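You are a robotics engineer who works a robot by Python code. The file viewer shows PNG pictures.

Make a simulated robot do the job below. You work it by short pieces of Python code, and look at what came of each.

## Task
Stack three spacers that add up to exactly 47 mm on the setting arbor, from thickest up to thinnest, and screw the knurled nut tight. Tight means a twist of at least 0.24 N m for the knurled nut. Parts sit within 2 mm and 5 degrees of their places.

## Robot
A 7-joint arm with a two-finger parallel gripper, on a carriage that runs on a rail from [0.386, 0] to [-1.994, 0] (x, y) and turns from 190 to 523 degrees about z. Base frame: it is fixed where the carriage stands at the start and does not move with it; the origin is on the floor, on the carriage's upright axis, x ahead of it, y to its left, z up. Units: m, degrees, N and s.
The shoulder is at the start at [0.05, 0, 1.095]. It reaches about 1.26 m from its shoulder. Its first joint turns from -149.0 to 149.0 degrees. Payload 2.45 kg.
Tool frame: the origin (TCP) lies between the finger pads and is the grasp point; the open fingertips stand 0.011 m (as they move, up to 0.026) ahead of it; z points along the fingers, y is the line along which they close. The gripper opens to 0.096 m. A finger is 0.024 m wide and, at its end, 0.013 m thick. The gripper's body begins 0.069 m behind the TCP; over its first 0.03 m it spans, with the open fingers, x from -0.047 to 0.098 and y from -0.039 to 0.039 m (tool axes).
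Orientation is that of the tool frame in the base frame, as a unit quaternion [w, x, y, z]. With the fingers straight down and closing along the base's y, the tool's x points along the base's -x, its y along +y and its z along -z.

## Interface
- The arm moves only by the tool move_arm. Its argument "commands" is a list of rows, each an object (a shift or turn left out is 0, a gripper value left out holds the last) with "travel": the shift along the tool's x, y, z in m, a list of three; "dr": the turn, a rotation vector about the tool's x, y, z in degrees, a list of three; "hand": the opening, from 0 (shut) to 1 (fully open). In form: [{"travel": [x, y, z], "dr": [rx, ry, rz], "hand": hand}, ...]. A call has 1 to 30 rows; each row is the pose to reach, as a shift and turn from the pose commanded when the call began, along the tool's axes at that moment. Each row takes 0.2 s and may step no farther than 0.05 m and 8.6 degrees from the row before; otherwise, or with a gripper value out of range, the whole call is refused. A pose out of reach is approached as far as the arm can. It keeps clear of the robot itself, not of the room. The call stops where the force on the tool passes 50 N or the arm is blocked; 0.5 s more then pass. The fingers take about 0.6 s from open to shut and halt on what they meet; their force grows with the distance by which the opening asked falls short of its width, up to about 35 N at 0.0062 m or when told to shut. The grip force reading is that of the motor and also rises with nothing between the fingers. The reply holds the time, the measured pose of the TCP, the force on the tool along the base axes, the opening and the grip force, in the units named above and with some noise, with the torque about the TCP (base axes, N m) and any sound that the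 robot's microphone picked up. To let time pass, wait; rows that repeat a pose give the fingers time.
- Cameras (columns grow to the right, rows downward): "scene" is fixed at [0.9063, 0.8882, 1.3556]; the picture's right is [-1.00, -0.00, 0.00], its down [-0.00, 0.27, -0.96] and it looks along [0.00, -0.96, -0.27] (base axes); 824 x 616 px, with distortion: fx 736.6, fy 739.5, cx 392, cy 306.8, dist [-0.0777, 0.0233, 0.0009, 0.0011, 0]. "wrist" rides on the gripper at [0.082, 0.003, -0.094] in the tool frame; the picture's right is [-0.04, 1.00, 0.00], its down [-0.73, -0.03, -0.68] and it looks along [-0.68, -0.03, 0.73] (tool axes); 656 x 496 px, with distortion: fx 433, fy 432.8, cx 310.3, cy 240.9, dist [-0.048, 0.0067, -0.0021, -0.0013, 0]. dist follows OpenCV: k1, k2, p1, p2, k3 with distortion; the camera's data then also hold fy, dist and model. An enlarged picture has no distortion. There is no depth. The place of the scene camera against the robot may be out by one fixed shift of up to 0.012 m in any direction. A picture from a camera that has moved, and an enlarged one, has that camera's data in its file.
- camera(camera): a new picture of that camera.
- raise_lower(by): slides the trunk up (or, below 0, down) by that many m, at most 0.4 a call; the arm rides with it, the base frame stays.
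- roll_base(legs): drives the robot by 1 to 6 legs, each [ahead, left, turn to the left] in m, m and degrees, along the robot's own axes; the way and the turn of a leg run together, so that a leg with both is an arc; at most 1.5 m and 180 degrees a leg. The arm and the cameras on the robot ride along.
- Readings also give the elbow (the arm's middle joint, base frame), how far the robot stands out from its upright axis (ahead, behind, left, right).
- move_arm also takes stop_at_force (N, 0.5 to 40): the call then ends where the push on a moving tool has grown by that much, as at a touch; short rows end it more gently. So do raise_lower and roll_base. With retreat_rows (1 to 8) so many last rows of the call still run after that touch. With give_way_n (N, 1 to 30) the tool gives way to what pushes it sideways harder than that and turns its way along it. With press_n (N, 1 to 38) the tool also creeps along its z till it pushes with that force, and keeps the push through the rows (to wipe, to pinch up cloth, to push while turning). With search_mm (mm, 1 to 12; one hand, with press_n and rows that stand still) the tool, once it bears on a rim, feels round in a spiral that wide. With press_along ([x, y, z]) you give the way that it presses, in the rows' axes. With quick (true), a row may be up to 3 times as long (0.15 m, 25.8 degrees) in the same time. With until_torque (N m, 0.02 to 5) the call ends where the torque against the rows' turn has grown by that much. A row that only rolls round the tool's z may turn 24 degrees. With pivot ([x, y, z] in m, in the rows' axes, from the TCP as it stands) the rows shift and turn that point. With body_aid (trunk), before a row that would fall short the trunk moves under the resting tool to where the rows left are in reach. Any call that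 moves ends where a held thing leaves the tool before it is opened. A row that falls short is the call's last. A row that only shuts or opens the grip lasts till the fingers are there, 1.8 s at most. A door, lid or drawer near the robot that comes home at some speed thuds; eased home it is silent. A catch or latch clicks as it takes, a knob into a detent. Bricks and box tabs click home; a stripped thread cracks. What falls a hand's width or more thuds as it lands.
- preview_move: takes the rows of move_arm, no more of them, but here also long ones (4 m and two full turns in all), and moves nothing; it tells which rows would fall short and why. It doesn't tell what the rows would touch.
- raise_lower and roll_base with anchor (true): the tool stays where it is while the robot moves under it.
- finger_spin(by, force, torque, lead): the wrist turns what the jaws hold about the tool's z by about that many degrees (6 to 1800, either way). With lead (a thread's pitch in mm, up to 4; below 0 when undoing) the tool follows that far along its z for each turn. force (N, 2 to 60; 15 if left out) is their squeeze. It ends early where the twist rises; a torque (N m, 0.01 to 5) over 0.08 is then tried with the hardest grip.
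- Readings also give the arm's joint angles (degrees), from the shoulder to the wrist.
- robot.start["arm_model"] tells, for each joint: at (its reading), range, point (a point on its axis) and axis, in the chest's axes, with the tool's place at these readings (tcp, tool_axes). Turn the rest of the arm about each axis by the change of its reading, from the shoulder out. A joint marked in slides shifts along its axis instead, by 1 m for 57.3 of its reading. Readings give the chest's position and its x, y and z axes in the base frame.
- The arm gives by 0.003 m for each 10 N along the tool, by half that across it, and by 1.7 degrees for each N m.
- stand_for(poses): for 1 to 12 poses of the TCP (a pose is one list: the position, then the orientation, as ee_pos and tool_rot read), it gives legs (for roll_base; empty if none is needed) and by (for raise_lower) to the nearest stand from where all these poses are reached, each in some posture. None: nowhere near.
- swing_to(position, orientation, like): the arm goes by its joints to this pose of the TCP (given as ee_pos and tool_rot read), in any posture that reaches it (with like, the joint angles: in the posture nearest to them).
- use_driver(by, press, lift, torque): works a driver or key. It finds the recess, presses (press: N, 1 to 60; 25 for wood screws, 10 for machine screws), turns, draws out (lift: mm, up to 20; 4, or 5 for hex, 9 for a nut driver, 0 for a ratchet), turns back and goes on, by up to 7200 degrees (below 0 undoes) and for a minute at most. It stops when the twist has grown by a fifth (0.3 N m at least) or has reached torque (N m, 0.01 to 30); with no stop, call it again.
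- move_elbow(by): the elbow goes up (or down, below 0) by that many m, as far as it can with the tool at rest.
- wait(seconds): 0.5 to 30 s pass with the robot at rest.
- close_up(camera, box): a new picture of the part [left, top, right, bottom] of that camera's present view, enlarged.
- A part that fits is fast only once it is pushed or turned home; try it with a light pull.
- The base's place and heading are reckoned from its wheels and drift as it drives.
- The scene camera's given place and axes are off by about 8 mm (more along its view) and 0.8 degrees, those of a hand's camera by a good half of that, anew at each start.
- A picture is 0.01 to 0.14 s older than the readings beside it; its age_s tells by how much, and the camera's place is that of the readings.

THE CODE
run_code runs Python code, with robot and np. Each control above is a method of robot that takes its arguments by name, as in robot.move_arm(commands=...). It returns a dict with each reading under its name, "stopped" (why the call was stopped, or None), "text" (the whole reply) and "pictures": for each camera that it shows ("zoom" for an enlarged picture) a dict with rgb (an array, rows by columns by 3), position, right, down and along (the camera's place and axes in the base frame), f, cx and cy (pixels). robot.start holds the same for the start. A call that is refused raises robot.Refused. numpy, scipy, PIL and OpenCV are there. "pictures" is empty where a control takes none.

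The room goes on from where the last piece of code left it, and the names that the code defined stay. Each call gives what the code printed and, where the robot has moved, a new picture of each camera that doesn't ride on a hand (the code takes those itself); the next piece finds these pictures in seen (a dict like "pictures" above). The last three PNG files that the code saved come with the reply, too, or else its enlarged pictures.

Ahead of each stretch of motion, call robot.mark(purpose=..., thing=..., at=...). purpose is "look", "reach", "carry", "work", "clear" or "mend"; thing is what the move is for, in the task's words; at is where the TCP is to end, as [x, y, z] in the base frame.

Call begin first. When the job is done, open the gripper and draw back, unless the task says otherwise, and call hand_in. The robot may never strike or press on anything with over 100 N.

Request:
begin()

```text
The code runs in /workdir/runs/start0.
t: 0.0
ee_pos: [0.6614, 0.3433, 1.1924]
tool_rot: [0.0, -0.001, 1.0, 0.0]
force: [1.0, 0.7, 0.6]
torque: [0.02, 0.0, 0.03]
finger_gap: 0.0956
grasp_force: 0.1
joint angles: [-29.4, 114.2, 8.7, 8.9, 0.0, -114.2, 29.4]
elbow: [0.5795, 0.3014, 1.3729]
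trunk travel left (down, up): [-0.6, 0.11]
robot x, y, heading: [0.002, -0.0014, -0.0]
stands out: [0.711, 2.204, 0.414, 0.218]
chest position: [0.0009, -0.0001, 1.0947]
chest axes: [[1.0, 0.0, 0.0], [0.0, 1.0, 0.0], [0.0, 0.0, 1.0]]
at 0 s; pictures: scene
```

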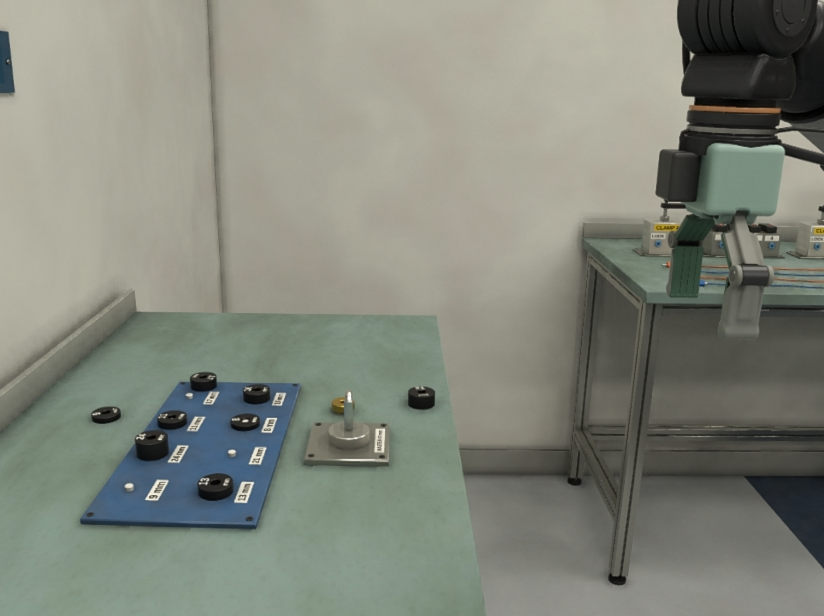

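```python
from PIL import Image
print(robot.start.keys())
print(robot.start['arm_model'])
def save(p,name):
    Image.fromarray(p['rgb']).save(name)
r=robot.close_up(camera='scene',box=[70,360,310,540]); p=r['pictures']['zoom']; save(p,'a.png'); print({k:v for k,v in p.items() if k!='rgb'}, p['rgb'].shape)
r=robot.close_up(camera='scene',box=[290,360,450,480]); p=r['pictures']['zoom']; save(p,'b.png')
r=robot.camera(camera='wrist'); p=r['pictures']['wrist']; save(p,'c.png'); print({k:v for k,v in p.items() if k!='rgb'})
```

```text
dict_keys(['stopped', 'text', 't', 'ee_pos', 'tool_rot', 'force', 'torque', 'finger_gap', 'grasp_force', 'joint angles', 'elbow', 'trunk travel left (down, up)', 'robot x, y, heading', 'stands out', 'chest position', 'chest axes', 'pictures', 'arm_model'])
{'at': [-29.43, 114.17, 8.73, 8.92, 0.0, -114.17, 29.43], 'range': [[-147.0, 147.0], [38.0, 138.0], [0.0, 17.0], [0.0, 17.0], [-164.0, 164.0], [-115.0, 115.0], [-172.0, 172.0]], 'point': [[0.05, 0.0, -0.13], [0.05, 0.0, 0.0], [0.4413, 0.2207, 0.2016], [0.5809, 0.2995, 0.2735], [0.5809, 0.2995, 0.2735], [0.6603, 0.3443, 0.3145], [0.6603, 0.3443, 0.2495]], 'axis': [[0.0, 0.0, -1.0], [0.4913, -0.871, 0.0], [0.7946, 0.4482, 0.4094], [0.7946, 0.4482, 0.4094], [0.7946, 0.4482, 0.4094], [0.4913, -0.871, 0.0], [0.0, 0.0, -1.0]], 'slides': [False, False, True, True, False, False, False], 'tcp': [0.6603, 0.3443, 0.0979], 'tool_axes': [[-1.0, 0.0, 0.0], [0.0, 1.0, 0.0], [0.0, 0.0, -1.0]]}
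{'position': array([0.9063, 0.8882, 1.3556]), 'right': array([-1.    , -0.0044,  0.    ]), 'down': array([-0.0012,  0.2723, -0.9622]), 'along': array([ 0.0042, -0.9622, -0.2723]), 'f': 2452.1, 'cx': 1097.0, 'cy': -176.9, 'age_s': 0.111} (613, 824, 3)
{'position': array([0.5771, 0.3475, 1.2876]), 'right': array([4.020e-02, 9.992e-01, 5.000e-04]), 'down': array([ 0.7329, -0.0298,  0.6797]), 'along': array([ 0.6791, -0.027 , -0.7334]), 'f': 433.0, 'cx': 310.3, 'cy': 240.9, 'fy': 432.8, 'dist': array([-0.048 ,  0.0067, -0.0021, -0.0013,  0.    ]), 'model': 'radial', 'age_s': 0.041}
at 0 s; pictures: a.png, b.png, c.png
```

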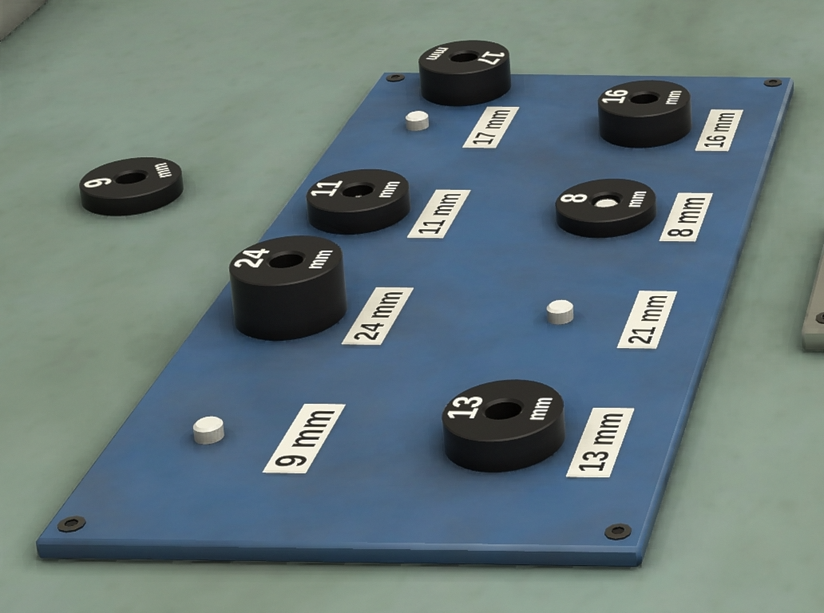

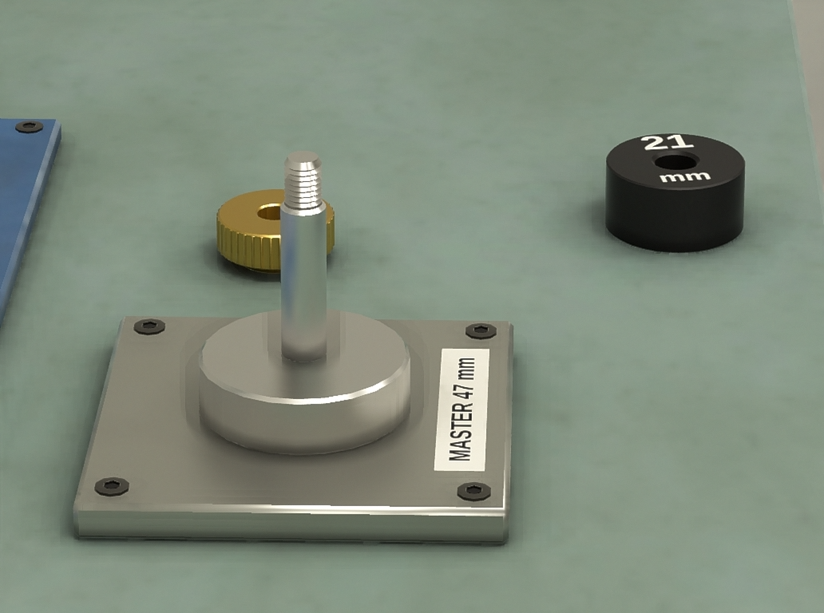

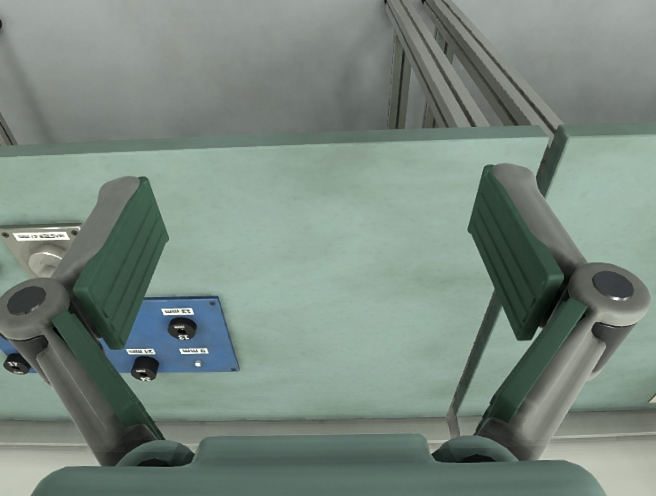

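```python
import cv2, pickle
from scipy.spatial.transform import Rotation as Rot
def ray(p,u,v):
    if 'dist' in p and p.get('dist') is not None:
        K=np.array([[p['f'],0,p['cx']],[0,p.get('fy',p['f']),p['cy']],[0,0,1]])
        x,y=cv2.undistortPoints(np.array([[[u,v]]],float),K,np.array(p['dist'],float))[0,0]
    else:
        x=(u-p['cx'])/p['f']; y=(v-p['cy'])/p.get('fy',p['f'])
    d=x*np.array(p['right'])+y*np.array(p['down'])+np.array(p['along'])
    return np.array(p['position']),d/np.linalg.norm(d)
def proj(p,X):
    X=np.atleast_2d(X)-np.array(p['position'])
    c=np.stack([X@np.array(p['right']),X@np.array(p['down']),X@np.array(p['along'])],1)
    x=c[:,0]/c[:,2]; y=c[:,1]/c[:,2]
    if 'dist' in p and p.get('dist') is not None:
        k1,k2,p1,p2,k3=p['dist']; r2=x*x+y*y
        f=1+k1*r2+k2*r2**2+k3*r2**3
        x,y=x*f+2*p1*x*y+p2*(r2+2*x*x), y*f+p1*(r2+2*y*y)+2*p2*x*y
    return np.stack([p['f']*x+p['cx'],p.get('fy',p['f'])*y+p['cy']],1)
def onz(p,u,v,z):
    o,d=ray(p,u,v); return o+d*(z-o[2])/d[2]
def tri(rays):
    A=np.zeros((3,3));b=np.zeros(3)
    for o,d in rays:
        M=np.eye(3)-np.outer(d,d);A+=M;b+=M@o
    X=np.linalg.solve(A,b)
    return X,[float(np.linalg.norm(np.cross(X-o,d))) for o,d in rays]
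def zoom(cam,box,name=None):
    p=robot.close_up(camera=cam,box=box)['pictures']['zoom']
    if name: save(p,name)
    return p
S_board=zoom('scene',[70,360,310,540])
S_arb=zoom('scene',[290,360,450,480])
W0=zoom('wrist',[100,270,260,390],'a.png')
W1=zoom('wrist',[0,200,120,290],'b.png')
S17=zoom('scene',[165,355,255,422],'c.png')
for q in (W0,W1,S17,S_arb): print({k:v for k,v in q.items() if k!='rgb'},q['rgb'].shape)
```

```text
{'position': array([0.5771, 0.3475, 1.2876]), 'right': array([4.020e-02, 9.992e-01, 5.000e-04]), 'down': array([ 0.7329, -0.0298,  0.6797]), 'along': array([ 0.6791, -0.027 , -0.7334]), 'f': 1738.2, 'cx': 857.8, 'cy': -113.1, 'age_s': 0.041} (502, 656, 3)
{'position': array([0.5771, 0.3475, 1.2876]), 'right': array([4.020e-02, 9.992e-01, 5.000e-04]), 'down': array([ 0.7329, -0.0298,  0.6797]), 'along': array([ 0.6791, -0.027 , -0.7334]), 'f': 2261.7, 'cx': 1657.3, 'cy': 226.1, 'age_s': 0.041} (502, 656, 3)
{'position': array([0.9063, 0.8882, 1.3556]), 'right': array([-1.    , -0.0044,  0.    ]), 'down': array([-0.0012,  0.2723, -0.9622]), 'along': array([ 0.0042, -0.9622, -0.2723]), 'f': 6615.2, 'cx': 2058.7, 'cy': -429.5, 'age_s': 0.111} (613, 824, 3)
{'position': array([0.9063, 0.8882, 1.3556]), 'right': array([-1.    , -0.0044,  0.    ]), 'down': array([-0.0012,  0.2723, -0.9622]), 'along': array([ 0.0042, -0.9622, -0.2723]), 'f': 3750.3, 'cx': 525.0, 'cy': -270.0, 'age_s': 0.111} (613, 824, 3)
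at 0 s; pictures: a.png, b.png, c.png
```

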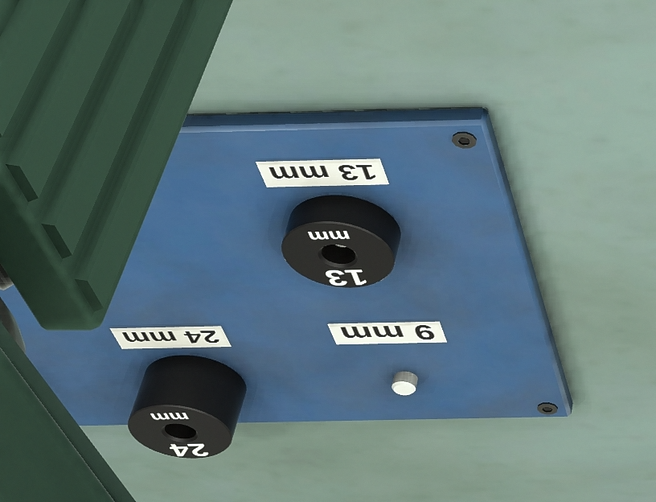

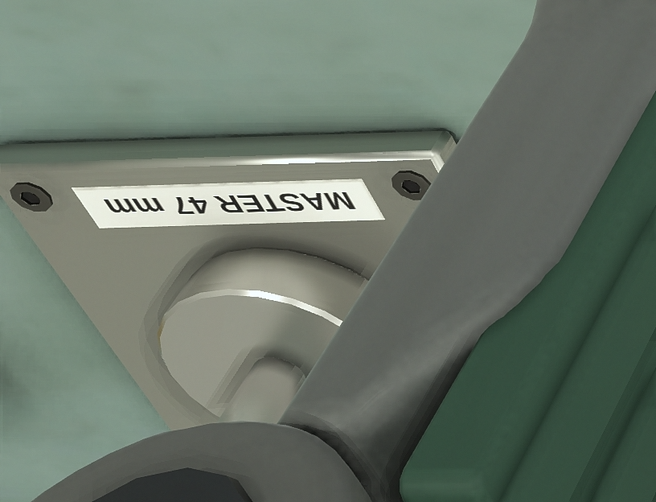

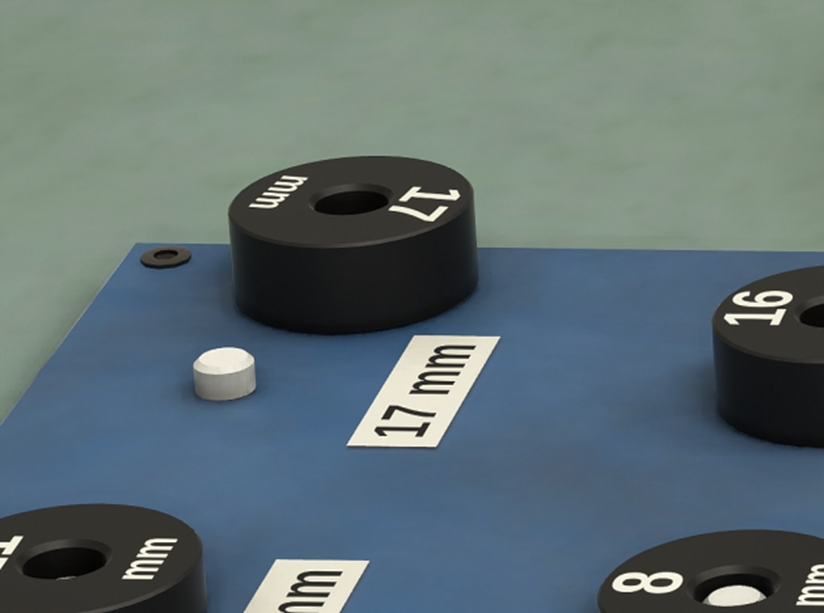

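```python
pairs={'scrA':(S_board,(618,531),W0,(464,140)),'scrB':(S_board,(71,524),W0,(547,408)),'peg9':(S_board,(208,423),W0,(404,385)),
'h13':(S_board,(503,409),W0,(338,253)),'h24':(S_board,(286,260),W0,(180,431)),'ps1':(S_arb,(474,491),W1,(410,185)),'ps2':(S_arb,(481,331),W1,(31,197))}
for k,(a,ua,b,ub) in pairs.items():
    X,e=tri([ray(a,*ua),ray(b,*ub)]); print(k,X.round(4),np.round(e,4))
```

```text
scrA [1.0602 0.185  0.9062] [0.0111 0.0111]
scrB [1.2393 0.1855 0.9073] [0.0119 0.0119]
peg9 [1.213  0.1307 0.912 ] [0.013 0.013]
h13 [1.1101 0.1302 0.9185] [0.0121 0.0121]
h24 [1.2131 0.0426 0.931 ] [0.013 0.013]
ps1 [0.9167 0.044  0.9096] [0.0113 0.0113]
ps2 [ 0.9163 -0.0443  0.9111] [0.0121 0.0121]
at 0 s; pictures: none, as the robot has not moved
```

```python
SG0=zoom('scene',[640,200,820,345],'a.png')
WL0=zoom('wrist',[40,160,200,360],'b.png')
WR0=zoom('wrist',[440,150,600,350],'c.png')
r0=robot.camera(camera='wrist'); Wf0=r0['pictures']['wrist']
print(r0['text'])
for q in (SG0,WL0,WR0): print({k:v for k,v in q.items() if k in('f','cx','cy')},q['rgb'].shape)
zt=0.9
for n,p,uv,z in [('21',S_arb,(675,161),zt+.021),('17',S_board,(464,57),zt+.006+.017),('9',S_board,(131,177),zt+.009),('nut',S_arb,(275,212),zt+.016),('flange',S_arb,(304,353),zt+.024)]:
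    print(n,onz(p,*uv,z).round(4))
for s in (1,-1):
    for x in (-.012,.012):
        X=np.array(r0['ee_pos'])+[x,s*.0478,-.011]; print(s,x,proj(SG0,X).round(0),proj(WL0 if s<0 else WR0,X).round(0))
```

```text
taken
{'f': 3050.3, 'cx': -1013.7, 'cy': 452.6} (613, 824, 3)
{'f': 1064.2, 'cx': 802.9, 'cy': 201.3} (502, 656, 3)
{'f': 1057.6, 'cx': -195.4, 'cy': 226.4} (502, 656, 3)
21 [ 0.8655 -0.1687  0.921 ]
17 [ 1.2179 -0.2229  0.923 ]
9 [ 1.3386 -0.1123  0.909 ]
nut [ 0.9848 -0.1409  0.916 ]
flange [ 0.9692 -0.0274  0.924 ]
Traceback (most recent call last):
  File "code4", line 13, in <module>
    X=np.array(r0['ee_pos'])+[x,s*.0478,-.011]; print(s,x,proj(SG0,X).round(0),proj(WL0 if s<0 else WR0,X).round(0))
               ~~^^^^^^^^^^
KeyError: 'ee_pos'
at 0 s; pictures: a.png, b.png, c.png
```

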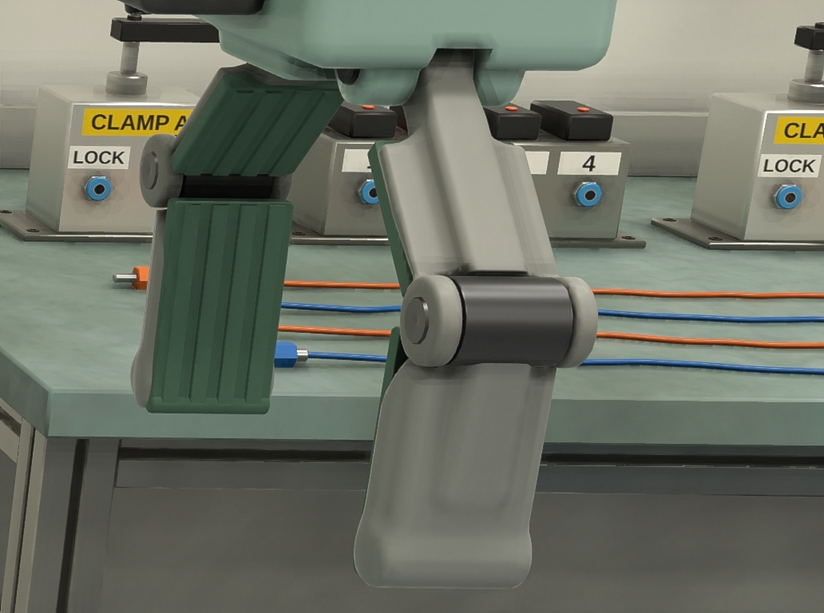

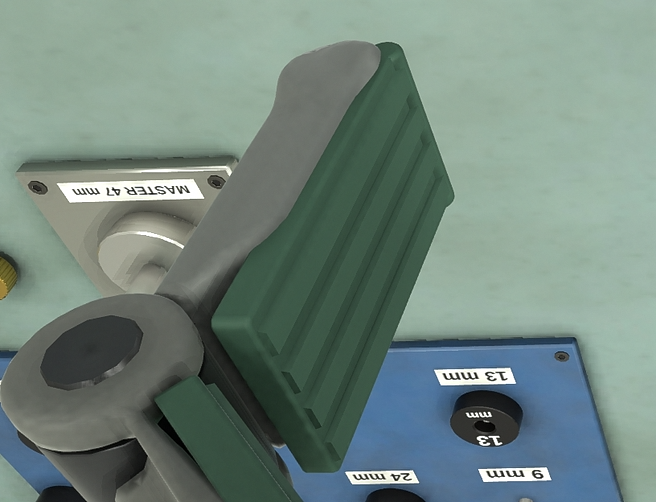

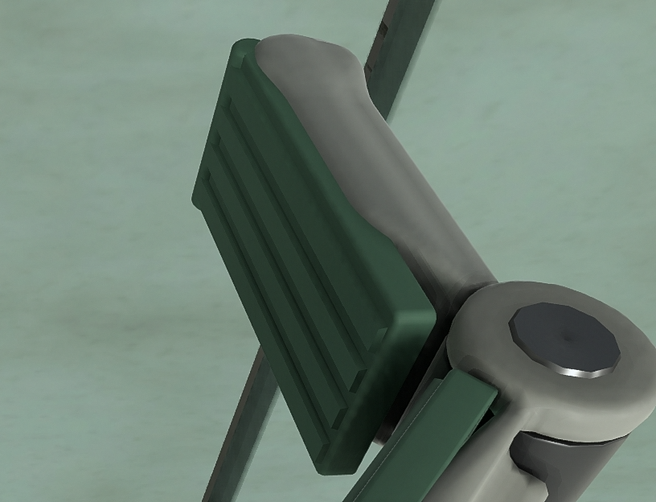

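```python
st=robot.start
print(st['ee_pos'],st['tool_rot'])
for s in (1,-1):
    for x in (-.012,.012):
        X=np.array(st['ee_pos'])+[x,s*.0478,-.011]; print(s,x,proj(SG0,X).round(0),proj(WL0 if s<0 else WR0,X).round(0))
# pad inner-face corners on planes y=+-gap/2
def ony(p,u,v,y):
    o,d=ray(p,u,v); return o+d*(y-o[1])/d[1]
e=np.array(st['ee_pos'])
for uv in [(399,44),(456,201),(338,472),(255,322)]: print('L',(ony(WL0,*uv,e[1]-.0478)-e).round(4))
for uv in [(234,40),(190,203),(319,475),(397,314)]: print('R',(ony(WR0,*uv,e[1]+.0478)-e).round(4))
q=[0,0,1,0]
poses=[[0.865,-0.17,0.93]+q,[1.218,-0.22,0.93]+q,[1.34,-0.11,0.92]+q,[1.34,-0.11,1.02]+q,[0.985,-0.14,0.92]+q,[0.97,-0.02,1.05]+q,[0.865,-0.17,1.05]+q]
print(robot.stand_for(poses=poses))
```

```text
[0.6614, 0.3433, 1.1924] [0.0, -0.001, 1.0, 0.0]
1 -0.012 [[493. 642.]] [[195.  54.]]
1 0.012 [[353. 642.]] [[157. 205.]]
-1 -0.012 [[270. 485.]] [[396.  55.]]
-1 0.012 [[151. 485.]] [[449. 201.]]
L [-0.0124 -0.0478 -0.0127]
L [ 0.0139 -0.0478 -0.013 ]
L [ 0.0093 -0.0478  0.0333]
L [-0.0135 -0.0478  0.0325]
R [-0.02    0.0478 -0.0017]
R [ 0.0032  0.0478 -0.0014]
R [-0.0003  0.0478  0.0399]
R [-0.0216  0.0478  0.0395]
{'stopped': None, 'text': 'legs: [[0.3751, 0.0, 0.0]]\nby: 0.0', 'legs': [[0.3751, 0.0, 0.0]], 'by': 0.0, 'pictures': {}}
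at 0 s; pictures: scene
```

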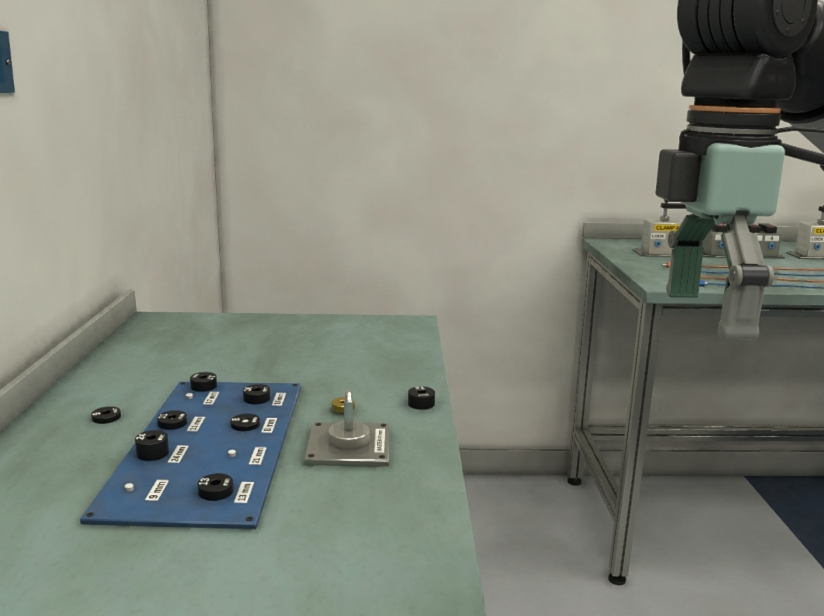

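```python
LOG=[]; PICS=[]
def Rq(q): return Rot.from_quat([q[1],q[2],q[3],q[0]])
def brief(r):
    print({k:r.get(k) for k in ('t','ee_pos','tool_rot','force','torque','finger_gap','grasp_force','stopped')})
robot.mark(purpose='reach',thing='21 mm spacer',at=[0.865,-0.17,0.93])
r=robot.roll_base(legs=[[0.33,0,0]]); last=r; print(r['text'])
Wf1=robot.camera(camera='wrist')['pictures']['wrist']; save(Wf1,'a.png'); print({k:v for k,v in Wf1.items() if k!='rgb'})
```

```text
t: 2.4
ee_pos: [0.9911, 0.3441, 1.1935]
tool_rot: [0.0, -0.001, 1.0, 0.0]
force: [1.1, 0.1, 0.0]
torque: [-0.03, 0.0, -0.01]
finger_gap: 0.0956
grasp_force: 0.0
joint angles: [-29.4, 114.2, 8.7, 8.9, 0.0, -114.2, 29.4]
elbow: [0.9105, 0.2982, 1.3721]
trunk travel left (down, up): [-0.6, 0.11]
robot x, y, heading: [0.3286, -0.0041, 0.1]
stands out: [0.711, 2.535, 0.414, 0.218]
chest position: [0.3315, 0.0003, 1.0956]
chest axes: [[1.0, -0.0001, -0.0001], [0.0001, 1.0, 0.0], [0.0001, 0.0, 1.0]]
{'position': array([0.9069, 0.3479, 1.2866]), 'right': array([4.030e-02, 9.992e-01, 7.000e-04]), 'down': array([ 0.7339, -0.0301,  0.6786]), 'along': array([ 0.6781, -0.0268, -0.7344]), 'f': 433.0, 'cx': 310.3, 'cy': 240.9, 'fy': 432.8, 'dist': array([-0.048 ,  0.0067, -0.0021, -0.0013,  0.    ]), 'model': 'radial', 'age_s': 0.023}
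at 2 s; pictures: scene, a.png
```

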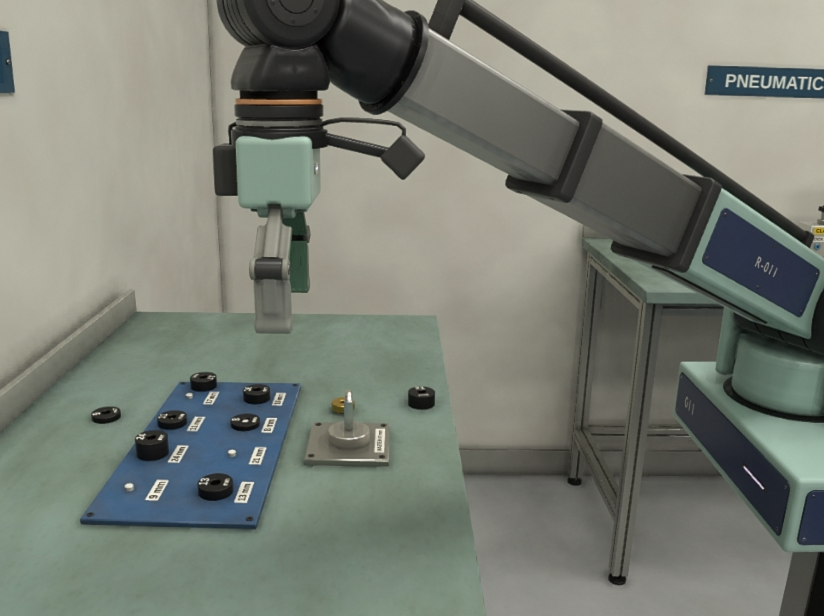

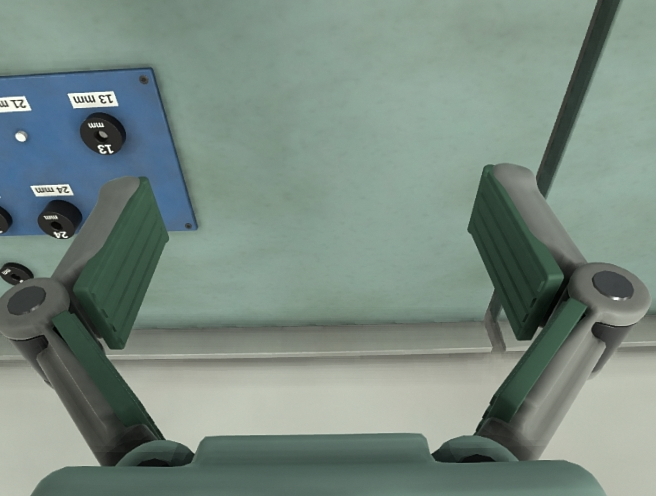

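```python
st1=last
W2=zoom('wrist',[0,50,210,250],'a.png')
SG1=zoom('scene',[200,195,380,345],'b.png')
W3=zoom('wrist',[0,190,110,300],'c.png')
for q in (W2,SG1,W3): print({k:v for k,v in q.items() if k in('f','cx','cy')},q['rgb'].shape)
```

```text
{'f': 1056.3, 'cx': 839.4, 'cy': 477.7} (502, 656, 3)
{'f': 3000.7, 'cx': 830.5, 'cy': 457.4} (613, 824, 3)
{'f': 1928.1, 'cx': 1484.2, 'cy': 229.5} (502, 656, 3)
at 2 s; pictures: a.png, b.png, c.png
```

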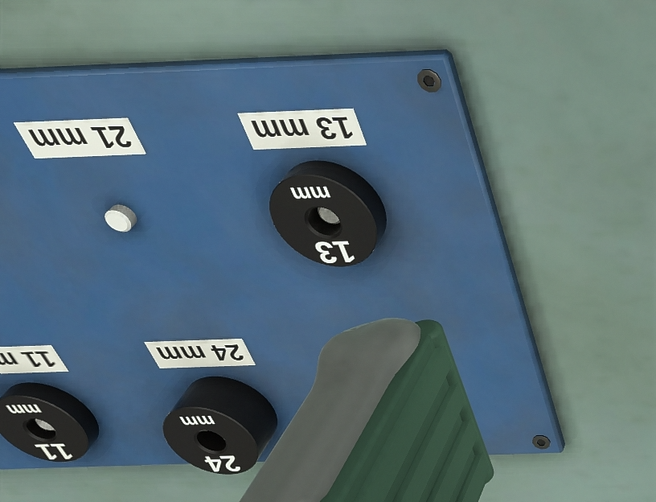

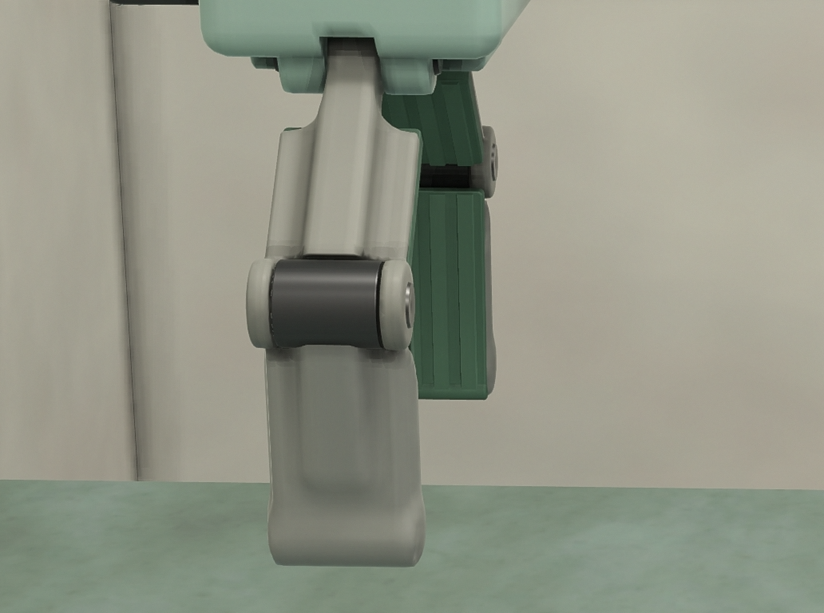

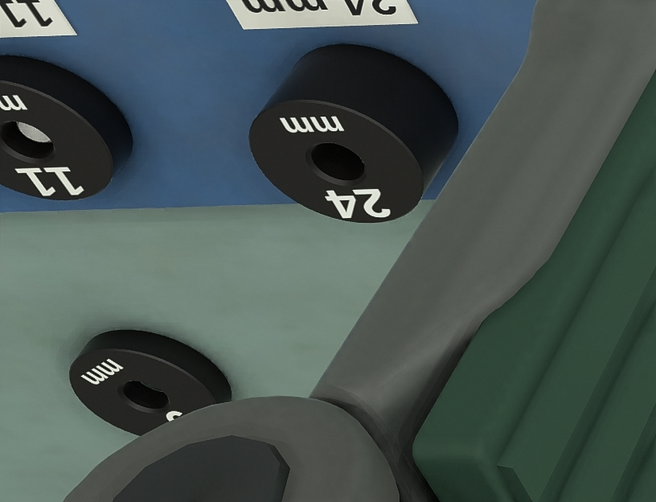

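```python
from scipy.interpolate import CubicSpline, PchipInterpolator
RD=Rq([0,0,1,0])
def Ryaw(a): return Rot.from_euler('z',a,degrees=True)*RD
cmdP=np.array(last['ee_pos']); cmdR=Rq(last['tool_rot']); cmdH=1.0
def plan(pts,R=None,hand=None,vmax=0.04,nmin=2,hspan=(0,1),hold=0):
    P=np.vstack([cmdP]+[np.array(p,float) for p in pts])
    s=np.r_[0,np.cumsum(np.linalg.norm(np.diff(P,axis=0),axis=1)+1e-9)]
    f=PchipInterpolator(s,P,axis=0)
    ss=np.linspace(0,s[-1],400); Q=f(ss); L=np.r_[0,np.cumsum(np.linalg.norm(np.diff(Q,axis=0),axis=1)+1e-12)]
    R=cmdR if R is None else R
    rv=(cmdR.inv()*R).as_rotvec(degrees=True)
    n=max(nmin,int(np.ceil(1.5*L[-1]/vmax)),int(np.ceil(1.5*np.linalg.norm(rv)/8)))
    rows=[]
    h1=cmdH if hand is None else hand
    for i in range(1,n+1):
        t=i/n; u=3*t*t-2*t**3
        p=f(np.interp(u*L[-1],L,ss))
        row={'travel':[float(x) for x in cmdR.inv().apply(p-cmdP)],'dr':[float(x) for x in rv*u]}
        if hand is not None:
            w=np.clip((t-hspan[0])/(hspan[1]-hspan[0]),0,1); row['hand']=float(cmdH+(h1-cmdH)*w)
        rows.append(row)
    rows+= [dict(rows[-1]) for _ in range(hold)]
    return rows,P[-1],R,h1
def go(pts,R=None,hand=None,vmax=0.04,nmin=2,hspan=(0,1),hold=0,**kw):
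    global cmdP,cmdR,cmdH,last
    rows,P,R,h=plan(pts,R,hand,vmax,nmin,hspan,hold)
    r=robot.move_arm(commands=rows,**kw); last=r; LOG.append(r)
    cmdH=h
    if r['stopped']: cmdP=np.array(r['ee_pos']); cmdR=Rq(r['tool_rot'])
    else: cmdP=P.copy(); cmdR=R
    brief(r); return r
def wpic(name=None):
    p=robot.camera(camera='wrist')['pictures']['wrist']
    if name: save(p,name)
    return p
rows,_,_,_=plan([[0.907,0.0,1.08],[0.865,-0.17,0.93]],R=RD)
print(robot.preview_move(commands=rows)['text'])
robot.mark(purpose='reach',thing='21 mm spacer',at=[0.865,-0.17,0.93])
r=go([[0.907,0.02,1.085]],R=RD)
st2=r; Wf2=wpic('a.png'); print({k:v for k,v in Wf2.items() if k!='rgb'})
```

```text
every row is in reach
{'t': 5.7, 'ee_pos': [0.9075, 0.0201, 1.0852], 'tool_rot': [0.0, -0.001, 1.0, 0.001], 'force': [0.3, -0.3, -0.3], 'torque': [-0.01, 0.01, 0.0], 'finger_gap': 0.0956, 'grasp_force': 0.1, 'stopped': None}
{'position': array([0.8251, 0.0242, 1.1795]), 'right': array([0.0401, 0.9992, 0.0017]), 'down': array([ 0.7332, -0.0306,  0.6792]), 'along': array([ 0.6788, -0.026 , -0.734 ]), 'f': 433.0, 'cx': 310.3, 'cy': 240.9, 'fy': 432.8, 'dist': array([-0.048 ,  0.0067, -0.0021, -0.0013,  0.    ]), 'model': 'radial', 'age_s': 0.022}
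at 6 s; pictures: scene, a.png
```

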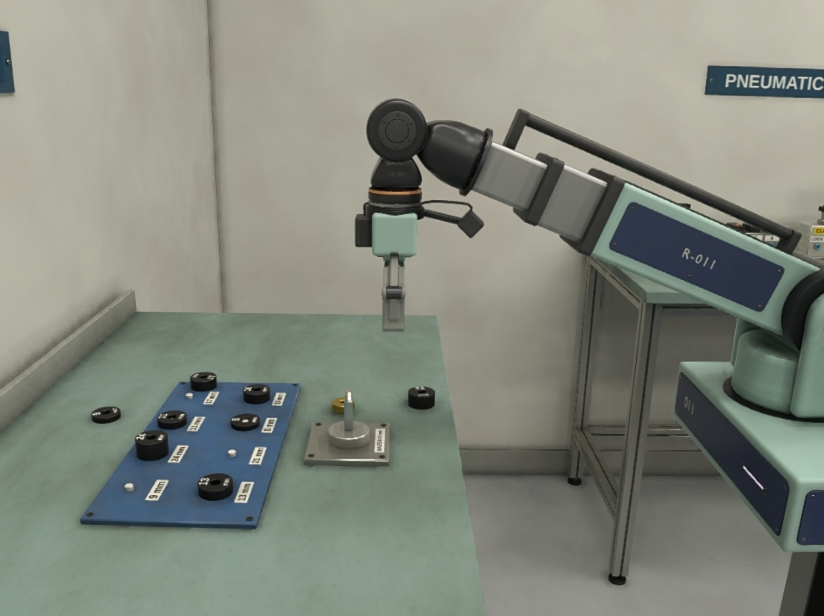

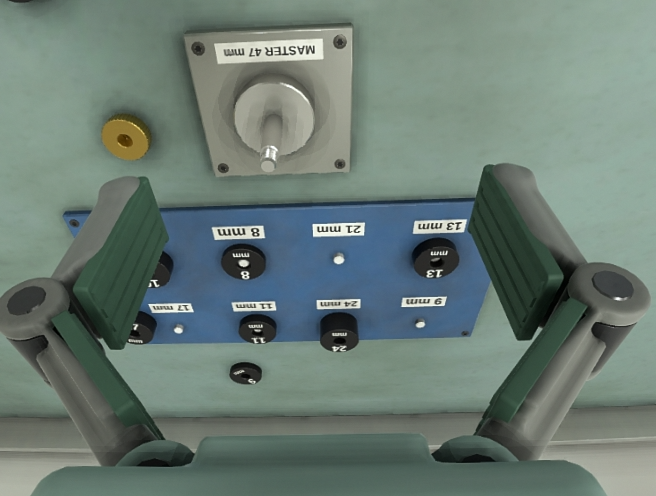

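```python
W4=zoom('wrist',[160,10,380,185],'a.png')
W5=zoom('wrist',[50,90,250,250],'b.png')
W6=zoom('wrist',[120,210,360,395],'c.png')
W7=zoom('wrist',[300,200,500,350])
SG2=zoom('scene',[335,250,455,340])
for q in (W4,W5,W6,W7,SG2): print({k:v for k,v in q.items() if k in('f','cx','cy')},q['rgb'].shape)
```

```text
{'f': 1218.0, 'cx': 442.8, 'cy': 659.0} (502, 656, 3)
{'f': 1332.1, 'cx': 828.6, 'cy': 472.0} (502, 656, 3)
{'f': 1155.7, 'cx': 518.7, 'cy': 82.6} (502, 656, 3)
{'f': 1399.6, 'cx': 33.3, 'cy': 137.8} (502, 656, 3)
{'f': 5033.3, 'cx': 391.5, 'cy': 387.2} (613, 824, 3)
at 6 s; pictures: a.png, b.png, c.png
```

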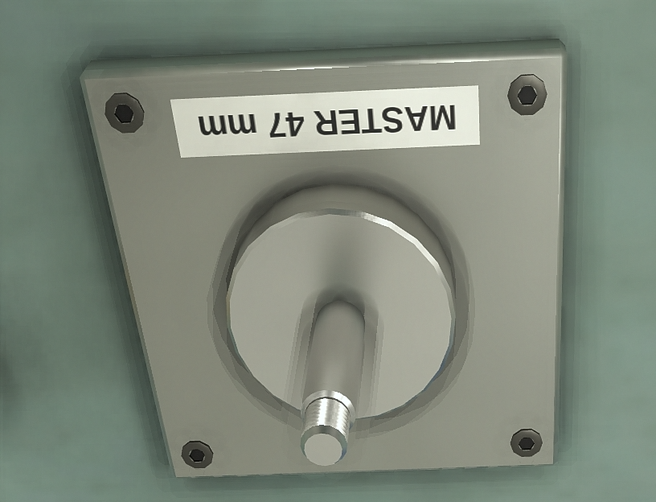

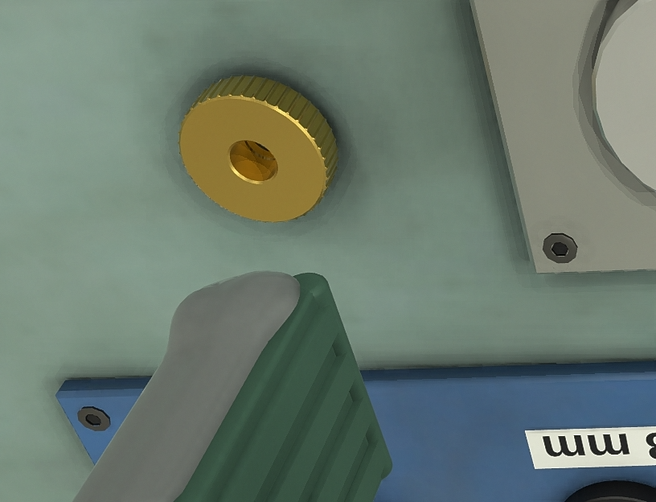

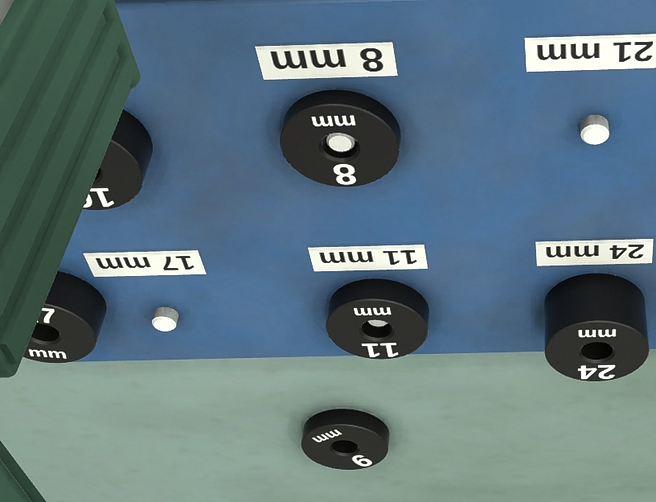

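```python
save(W7,'d.png'); save(SG2,'e.png')
S9=zoom('scene',[75,390,140,440],'f.png'); print({k:v for k,v in S9.items() if k in('f','cx','cy')})
```

```text
{'f': 8842.8, 'cx': 3878.0, 'cy': -1004.9}
at 6 s; pictures: d.png, e.png, f.png
```

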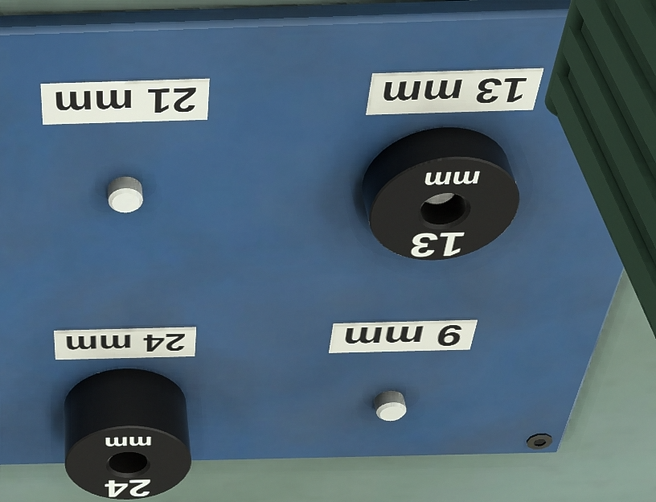

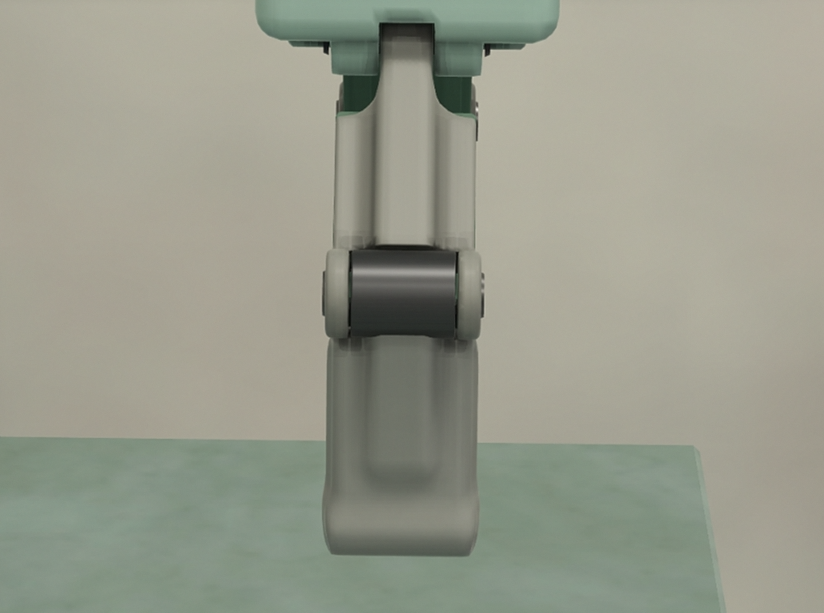

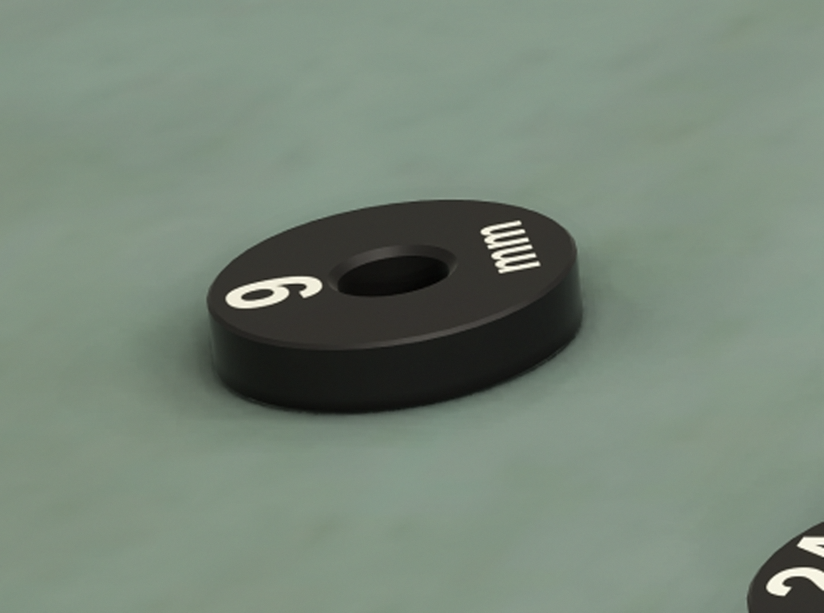

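```python
from scipy.optimize import least_squares
def sub(p,uv,w=4):
    g=cv2.cvtColor(p['rgb'],cv2.COLOR_RGB2GRAY).astype(np.float32)
    c=cv2.cornerSubPix(g,np.array([[uv]],np.float32),(w,w),(-1,-1),(3,50,0.001))[0,0]
    return tuple(c) if np.linalg.norm(c-uv)<3 else uv
STN={0:st,1:st1,2:st2}
def tag(p,k): p['stn']=k; return p
for p in (W0,W1,WL0,WR0,Wf0): tag(p,0)
for p in (W2,W3,Wf1): tag(p,1)
for p in (W4,W5,W6,W7,Wf2): tag(p,2)
for p in (S_board,S_arb,S17,S9,SG0,SG1,SG2): tag(p,'S')
OBS=[]
def lab(n,p,pts):
    order=['TL','BL','TR','BR'] if p['stn']=='S' else ['BR','BL','TL','TR']
    for o,uv in zip(order,pts):
        if uv is not None: OBS.append((n+o,p,sub(p,uv),1.0))
lab('13',S_board,[(567,476),(611,477),(595,408),(634,409)]);lab('13',W0,[(256,162),(380,159),(388,184),(265,187)]);lab('13',W2,[(238,113),(354,108),(366,145),(252,150)]);lab('13',W7,[(372,73),(544,68),(536,110),(366,115)])
lab('21',S_board,[(617,348),(656,349),(640,290),(677,291)]);lab('21',W2,[(14,123),(129,118),(146,154),(34,159)]);lab('21',W7,[(41,84),(210,78),(207,120),(43,125)])
lab('24',S_board,[(342,344),(381,345),(376,287),(413,288)]);lab('24',W0,[(110,328),(221,326),(231,347),(122,349)]);lab('24',W2,[(144,342),(245,339),(257,365),(158,368)]);lab('24',W7,[(54,331),(196,327),(195,356),(56,360)])
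lab('9',S_board,[(263,472),(306,473),(304,404),(345,405)]);lab('9',W0,[(328,323),(440,321),(447,342),(336,344)]);lab('9',W7,[(333,323),(478,320),(470,349),(329,353)])
lab('M',S_arb,[(434,470),(485,471),(441,348),(490,349)]);lab('M',W1,[(71,187),(363,179),(385,220),(100,228)]);lab('M',W4,[(170,99),(479,85),(480,145),(180,158)])
lab('8',S_board,[(659,241),(696,242),(677,193),(713,194)]);lab('8',W6,[(255,46),(393,41),(397,76),(263,80)])
lab('11',S_board,[(407,237),(443,238),(436,189),(471,190)]);lab('11',W6,[(308,247),(425,244),(427,268),(314,271)])
lab('17',S17,[(346,445),(437,447),(413,335),(501,337)]);lab('17',W6,[(83,253),(199,250),(206,274),(94,277)])
def ob(n,*a,s=1.5):
    for p,uv in zip(a[::2],a[1::2]): OBS.append((n,p,uv,s))
ob('scrA',S_board,(618,531),W0,(464,140),W2,(429,80))
ob('scrB',S_board,(71,524),W0,(547,408),W2,(541,442),W7,(539,441))
ob('scrC',S_board,(772,82.5),W5,(94,418))
ob('ps1',S_arb,(474,491),W1,(410,185),W4,(527,94))
ob('ps2',S_arb,(481,331),W1,(31,197),W4,(124,113))
ob('ps3',S_arb,(112,486),W4,(526,443))
ob('ps4',S_arb,(149.5,326.5),W4,(197,454),W5,(560,248))
ob('tip',S_arb,(302.5,157),W4,(323,449),s=2)
ob('nut',S_arb,(275.5,211),W5,(254,161),s=2)
ob('h9',S9,(393,270),W3,(145,394),W6,(345,447),s=2.5)
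ob('h17',S17,(351,199),W6,(44,333),s=3)
# gripper-fixed features: name -> function of params
GOBS=[] # (kind,sx,sy,pic,stn,uv,sigma)
GOBS+=[('pin',1,-1,WL0,0,(92,350),2),('pin',1,1,WR0,0,(566,338),2),('pin',1,1,SG1,1,(410,305),2),('pin',1,-1,SG1,1,(495,160),2),('pin',-1,1,SG0,0,(415,320),2),('pin',-1,-1,SG0,0,(151,168),2),('pin',1,1,SG2,2,(485,295),2),('pin',-1,1,SG2,2,(322,293),2)]
GOBS+=[('tip',1,-1,WL0,0,(400,44),4),('tip',-1,-1,WL0,0,(456,201),4),('tip',1,1,WR0,0,(233,40),4),('tip',-1,1,WR0,0,(190,203),4),('tip',-1,-1,SG0,0,(147,412),3),('tip',1,-1,SG0,0,(269,414),3),('tip',1,-1,SG1,1,(488,400),3)]
def corr(p,x):
    q=dict(p)
    if p['stn']=='S': dp,dr=x[6:9],Rot.from_rotvec(x[9:12])
    else:
        Rt=Rq(STN[p['stn']]['tool_rot']); dp=Rt.apply(x[0:3]); dr=Rot.from_rotvec(Rt.apply(x[3:6]))
    q['position']=np.array(p['position'])+dp
    M=np.array([p['right'],p['down'],p['along']]); U,_,V=np.linalg.svd(M); M=U@V
    q['right'],q['down'],q['along']=dr.apply(M)
    return q
def BA(verbose=True):
    global CAL,PT,DST,GP
    names=sorted({o[0] for o in OBS}); ks=sorted(STN)
    X0=[tri([ray(o[1],*o[2]) for o in OBS if o[0]==n])[0] if sum(o[0]==n for o in OBS)>1 else PT[n] for n in names]
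    x0=np.r_[np.zeros(12),[.016,.056,-.043,.012,.011],np.zeros(6*len(ks)),np.ravel(X0)]
    idx={n:i for i,n in enumerate(names)}
    def cam(p,x,D):
        q=corr(p,x)
        if p['stn']!='S':
            d=D[p['stn']]; dr=Rot.from_rotvec(d[3:]); e=np.array(STN[p['stn']]['ee_pos'])
            q['position']=e+dr.apply(q['position']-e)+d[:3]
            q['right'],q['down'],q['along']=dr.apply([q['right'],q['down'],q['along']])
        return q
    def res(x):
        D=dict(zip(ks,x[17:17+6*len(ks)].reshape(-1,6))); X=x[17+6*len(ks):].reshape(-1,3); out=[]; C={}
        for n,p,uv,s in OBS:
            if id(p) not in C: C[id(p)]=cam(p,x,D)
            out+=list((proj(C[id(p)],X[idx[n]])[0]-uv)/s)
        for kind,sx,sy,p,k,uv,s in GOBS:
            if id(p) not in C: C[id(p)]=cam(p,x,D)
            t=np.array([sx*x[12],sy*x[13],x[14]]) if kind=='pin' else np.array([sx*x[15],sy*.0478,x[16]])
            Xw=np.array(STN[k]['ee_pos'])+D[k][:3]+(Rot.from_rotvec(D[k][3:])*Rq(STN[k]['tool_rot'])).apply(t)
            out+=list((proj(C[id(p)],Xw)[0]-uv)/s)
        out+=list(x[0:3]/.004)+list(x[3:6]/.007)+list(x[6:9]/.012)+list(x[9:12]/.014)+[(x[15]-.012)/.001,(x[16]-.011)/.0005]
        for k in ks: out+=list(D[k][:3]/(.002 if k==0 else .0005))+list(D[k][3:]/.0012)
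        return np.array(out)
    s=least_squares(res,x0,loss='soft_l1',x_scale=0.001); x=s.x
    CAL=x[:12]; GP=x[12:17]; DST=dict(zip(ks,x[17:17+6*len(ks)].reshape(-1,6))); PT=dict(zip(names,x[17+6*len(ks):].reshape(-1,3)))
    cov=np.linalg.inv(s.jac.T@s.jac); sd=np.sqrt(np.diag(cov))
    if verbose:
        print('rms',np.sqrt(np.mean(s.fun**2)))
        print('wrist dp',(x[:3]*1e3).round(2),(sd[:3]*1e3).round(2),'dr',np.degrees(x[3:6]).round(2),np.degrees(sd[3:6]).round(2))
        print('scene dp',(x[6:9]*1e3).round(2),'dr',np.degrees(x[9:12]).round(2)); print('grip',(GP*1e3).round(2))
        for k in ks: print(k,(DST[k][:3]*1e3).round(2),np.degrees(DST[k][3:]).round(2))
        for i,o in enumerate(OBS):
            if np.abs(s.fun[2*i:2*i+2]).max()>2: print('bad',o[0],o[1]['stn'],s.fun[2*i:2*i+2].round(1))
        print('gres',s.fun[2*len(OBS):2*len(OBS)+2*len(GOBS)].round(1))
def cc(p):
    q=corr(p,CAL)
    if p['stn'] in DST:
        d=DST[p['stn']]; dr=Rot.from_rotvec(d[3:]); e=np.array(STN[p['stn']]['ee_pos'])
        q['position']=e+dr.apply(q['position']-e)+d[:3]
        q['right'],q['down'],q['along']=dr.apply([q['right'],q['down'],q['along']])
    return q
BA()
for n in PT: print(n,PT[n].round(4))
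```

```text
rms 0.4232143548824742
wrist dp [-2.86 -2.36  1.84] [0.58 0.34 0.8 ] dr [ 0.2   0.12 -0.03] [0.11 0.23 0.12]
scene dp [-3.2  -0.48 -5.  ] dr [1.14 0.64 0.41]
grip [ 13.48  61.35 -35.78  12.48  10.97]
0 [ 0.16 -0.78  0.69] [ 0.03  0.06 -0.01]
1 [-0.08 -0.09 -0.16] [-0.08 -0.16  0.  ]
2 [0.08 0.14 0.12] [ 0.03  0.01 -0.  ]
bad 24BL 1 [-3.1 -0.5]
gres [ 0.1  0.2 -0.   0.1 -0.6  0.   0.1 -0.6 -0.4  0.7 -1.9  0.6  1.4 -0.1
  1.9 -0.2  1.5 -0.5  1.3 -0.6 -1.   0.2 -1.2 -0.1  0.4 -0.3  1.1 -0.5
 -0.4 -1.2]
11BL [ 1.1797 -0.0297  0.8877]
11BR [ 1.1798 -0.0755  0.8878]
11TL [ 1.1946 -0.0296  0.8878]
11TR [ 1.1948 -0.0754  0.8877]
13BL [1.0744 0.149  0.8882]
13BR [1.0745 0.1033 0.8881]
13TL [1.089  0.1497 0.8887]
13TR [1.0896 0.1033 0.888 ]
17BL [ 1.1799 -0.1192  0.8875]
17BR [ 1.1799 -0.165   0.8875]
17TL [ 1.1947 -0.119   0.8877]
17TR [ 1.1948 -0.1648  0.8876]
21BL [1.0748 0.0595 0.8879]
21BR [1.0749 0.0137 0.8879]
21TL [1.0897 0.0595 0.8879]
21TR [1.0899 0.0137 0.8879]
24BL [1.1795 0.0599 0.8879]
24BR [1.1794 0.0141 0.888 ]
24TL [1.1942 0.06   0.888 ]
24TR [1.1944 0.0143 0.888 ]
8BL [ 1.0751 -0.0303  0.8877]
8BR [ 1.0752 -0.0759  0.8878]
8TL [ 1.09   -0.0301  0.8877]
8TR [ 1.0902 -0.0758  0.8877]
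9BL [1.1789 0.1495 0.8882]
9BR [1.1792 0.1037 0.8881]
9TL [1.1939 0.1496 0.8883]
9TR [1.1941 0.1038 0.8882]
MBL [0.9186 0.0258 0.8899]
MBR [ 0.9189 -0.0438  0.8898]
MTL [0.9315 0.0259 0.8899]
MTR [ 0.9318 -0.0437  0.8898]
h17 [ 1.2098 -0.1849  0.9043]
h9 [ 1.3293 -0.0817  0.8885]
nut [ 0.9829 -0.1214  0.8947]
ps1 [0.9209 0.0368 0.8901]
ps2 [ 0.9214 -0.0547  0.8898]
ps3 [1.0126 0.0373 0.8901]
ps4 [ 1.0129 -0.0542  0.8899]
scrA [1.0646 0.1821 0.8886]
scrB [1.2461 0.1827 0.8883]
scrC [ 1.0664 -0.1982  0.8874]
tip [ 0.967  -0.0089  0.961 ]
at 6 s; pictures: none, as the robot has not moved
```

```python
SA=zoom('scene',[320,382,385,452]); tag(SA,'S'); S21=tag(zoom('scene',[395,377,448,417]),'S')
def circ(c,r,n=120):
    a=np.linspace(0,2*np.pi,n); return np.array(c)+np.stack([r*np.cos(a),r*np.sin(a),0*a],1)
def overlay(p,circles,name,pts=(),q=None):
    im=np.ascontiguousarray(p['rgb'].copy()); q=cc(p) if q is None else q
    for c,r in circles:
        uv=proj(q,circ(c,r,60))
        for u in uv: cv2.circle(im,(int(round(u[0]*16)),int(round(u[1]*16))),14,(255,0,0),-1,cv2.LINE_AA,4)
    for X in pts:
        u=proj(q,X)[0]; cv2.drawMarker(im,(int(round(u[0])),int(round(u[1]))),(0,255,255),cv2.MARKER_CROSS,10,1)
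    Image.fromarray(im).save(name)
p21=onz(cc(S_arb),675,161,0.901); print(p21)
A=np.mean([PT['ps%d'%i] for i in (1,2,3,4)],0); print(A)
ax=lambda z:[A[0],A[1],z]
N=PT['nut']
overlay(SA,[(ax(.961),.004),(ax(.948),.005),(ax(.904),.005),(ax(.904),.025),(ax(.890),.025),(N,.016),(N-[0,0,.01],.016)],'a.png')
overlay(S21,[(p21,.019),(p21-[0,0,.021],.019),(p21,.0055)],'b.png')
overlay(W4,[(ax(.961),.004),(ax(.948),.005),(ax(.904),.005),(ax(.904),.025),(ax(.890),.025)],'c.png')
```

```text
[ 0.86542644 -0.14786348  0.901     ]
[ 0.96694893 -0.00872535  0.88998533]
at 6 s; pictures: a.png, b.png, c.png
```

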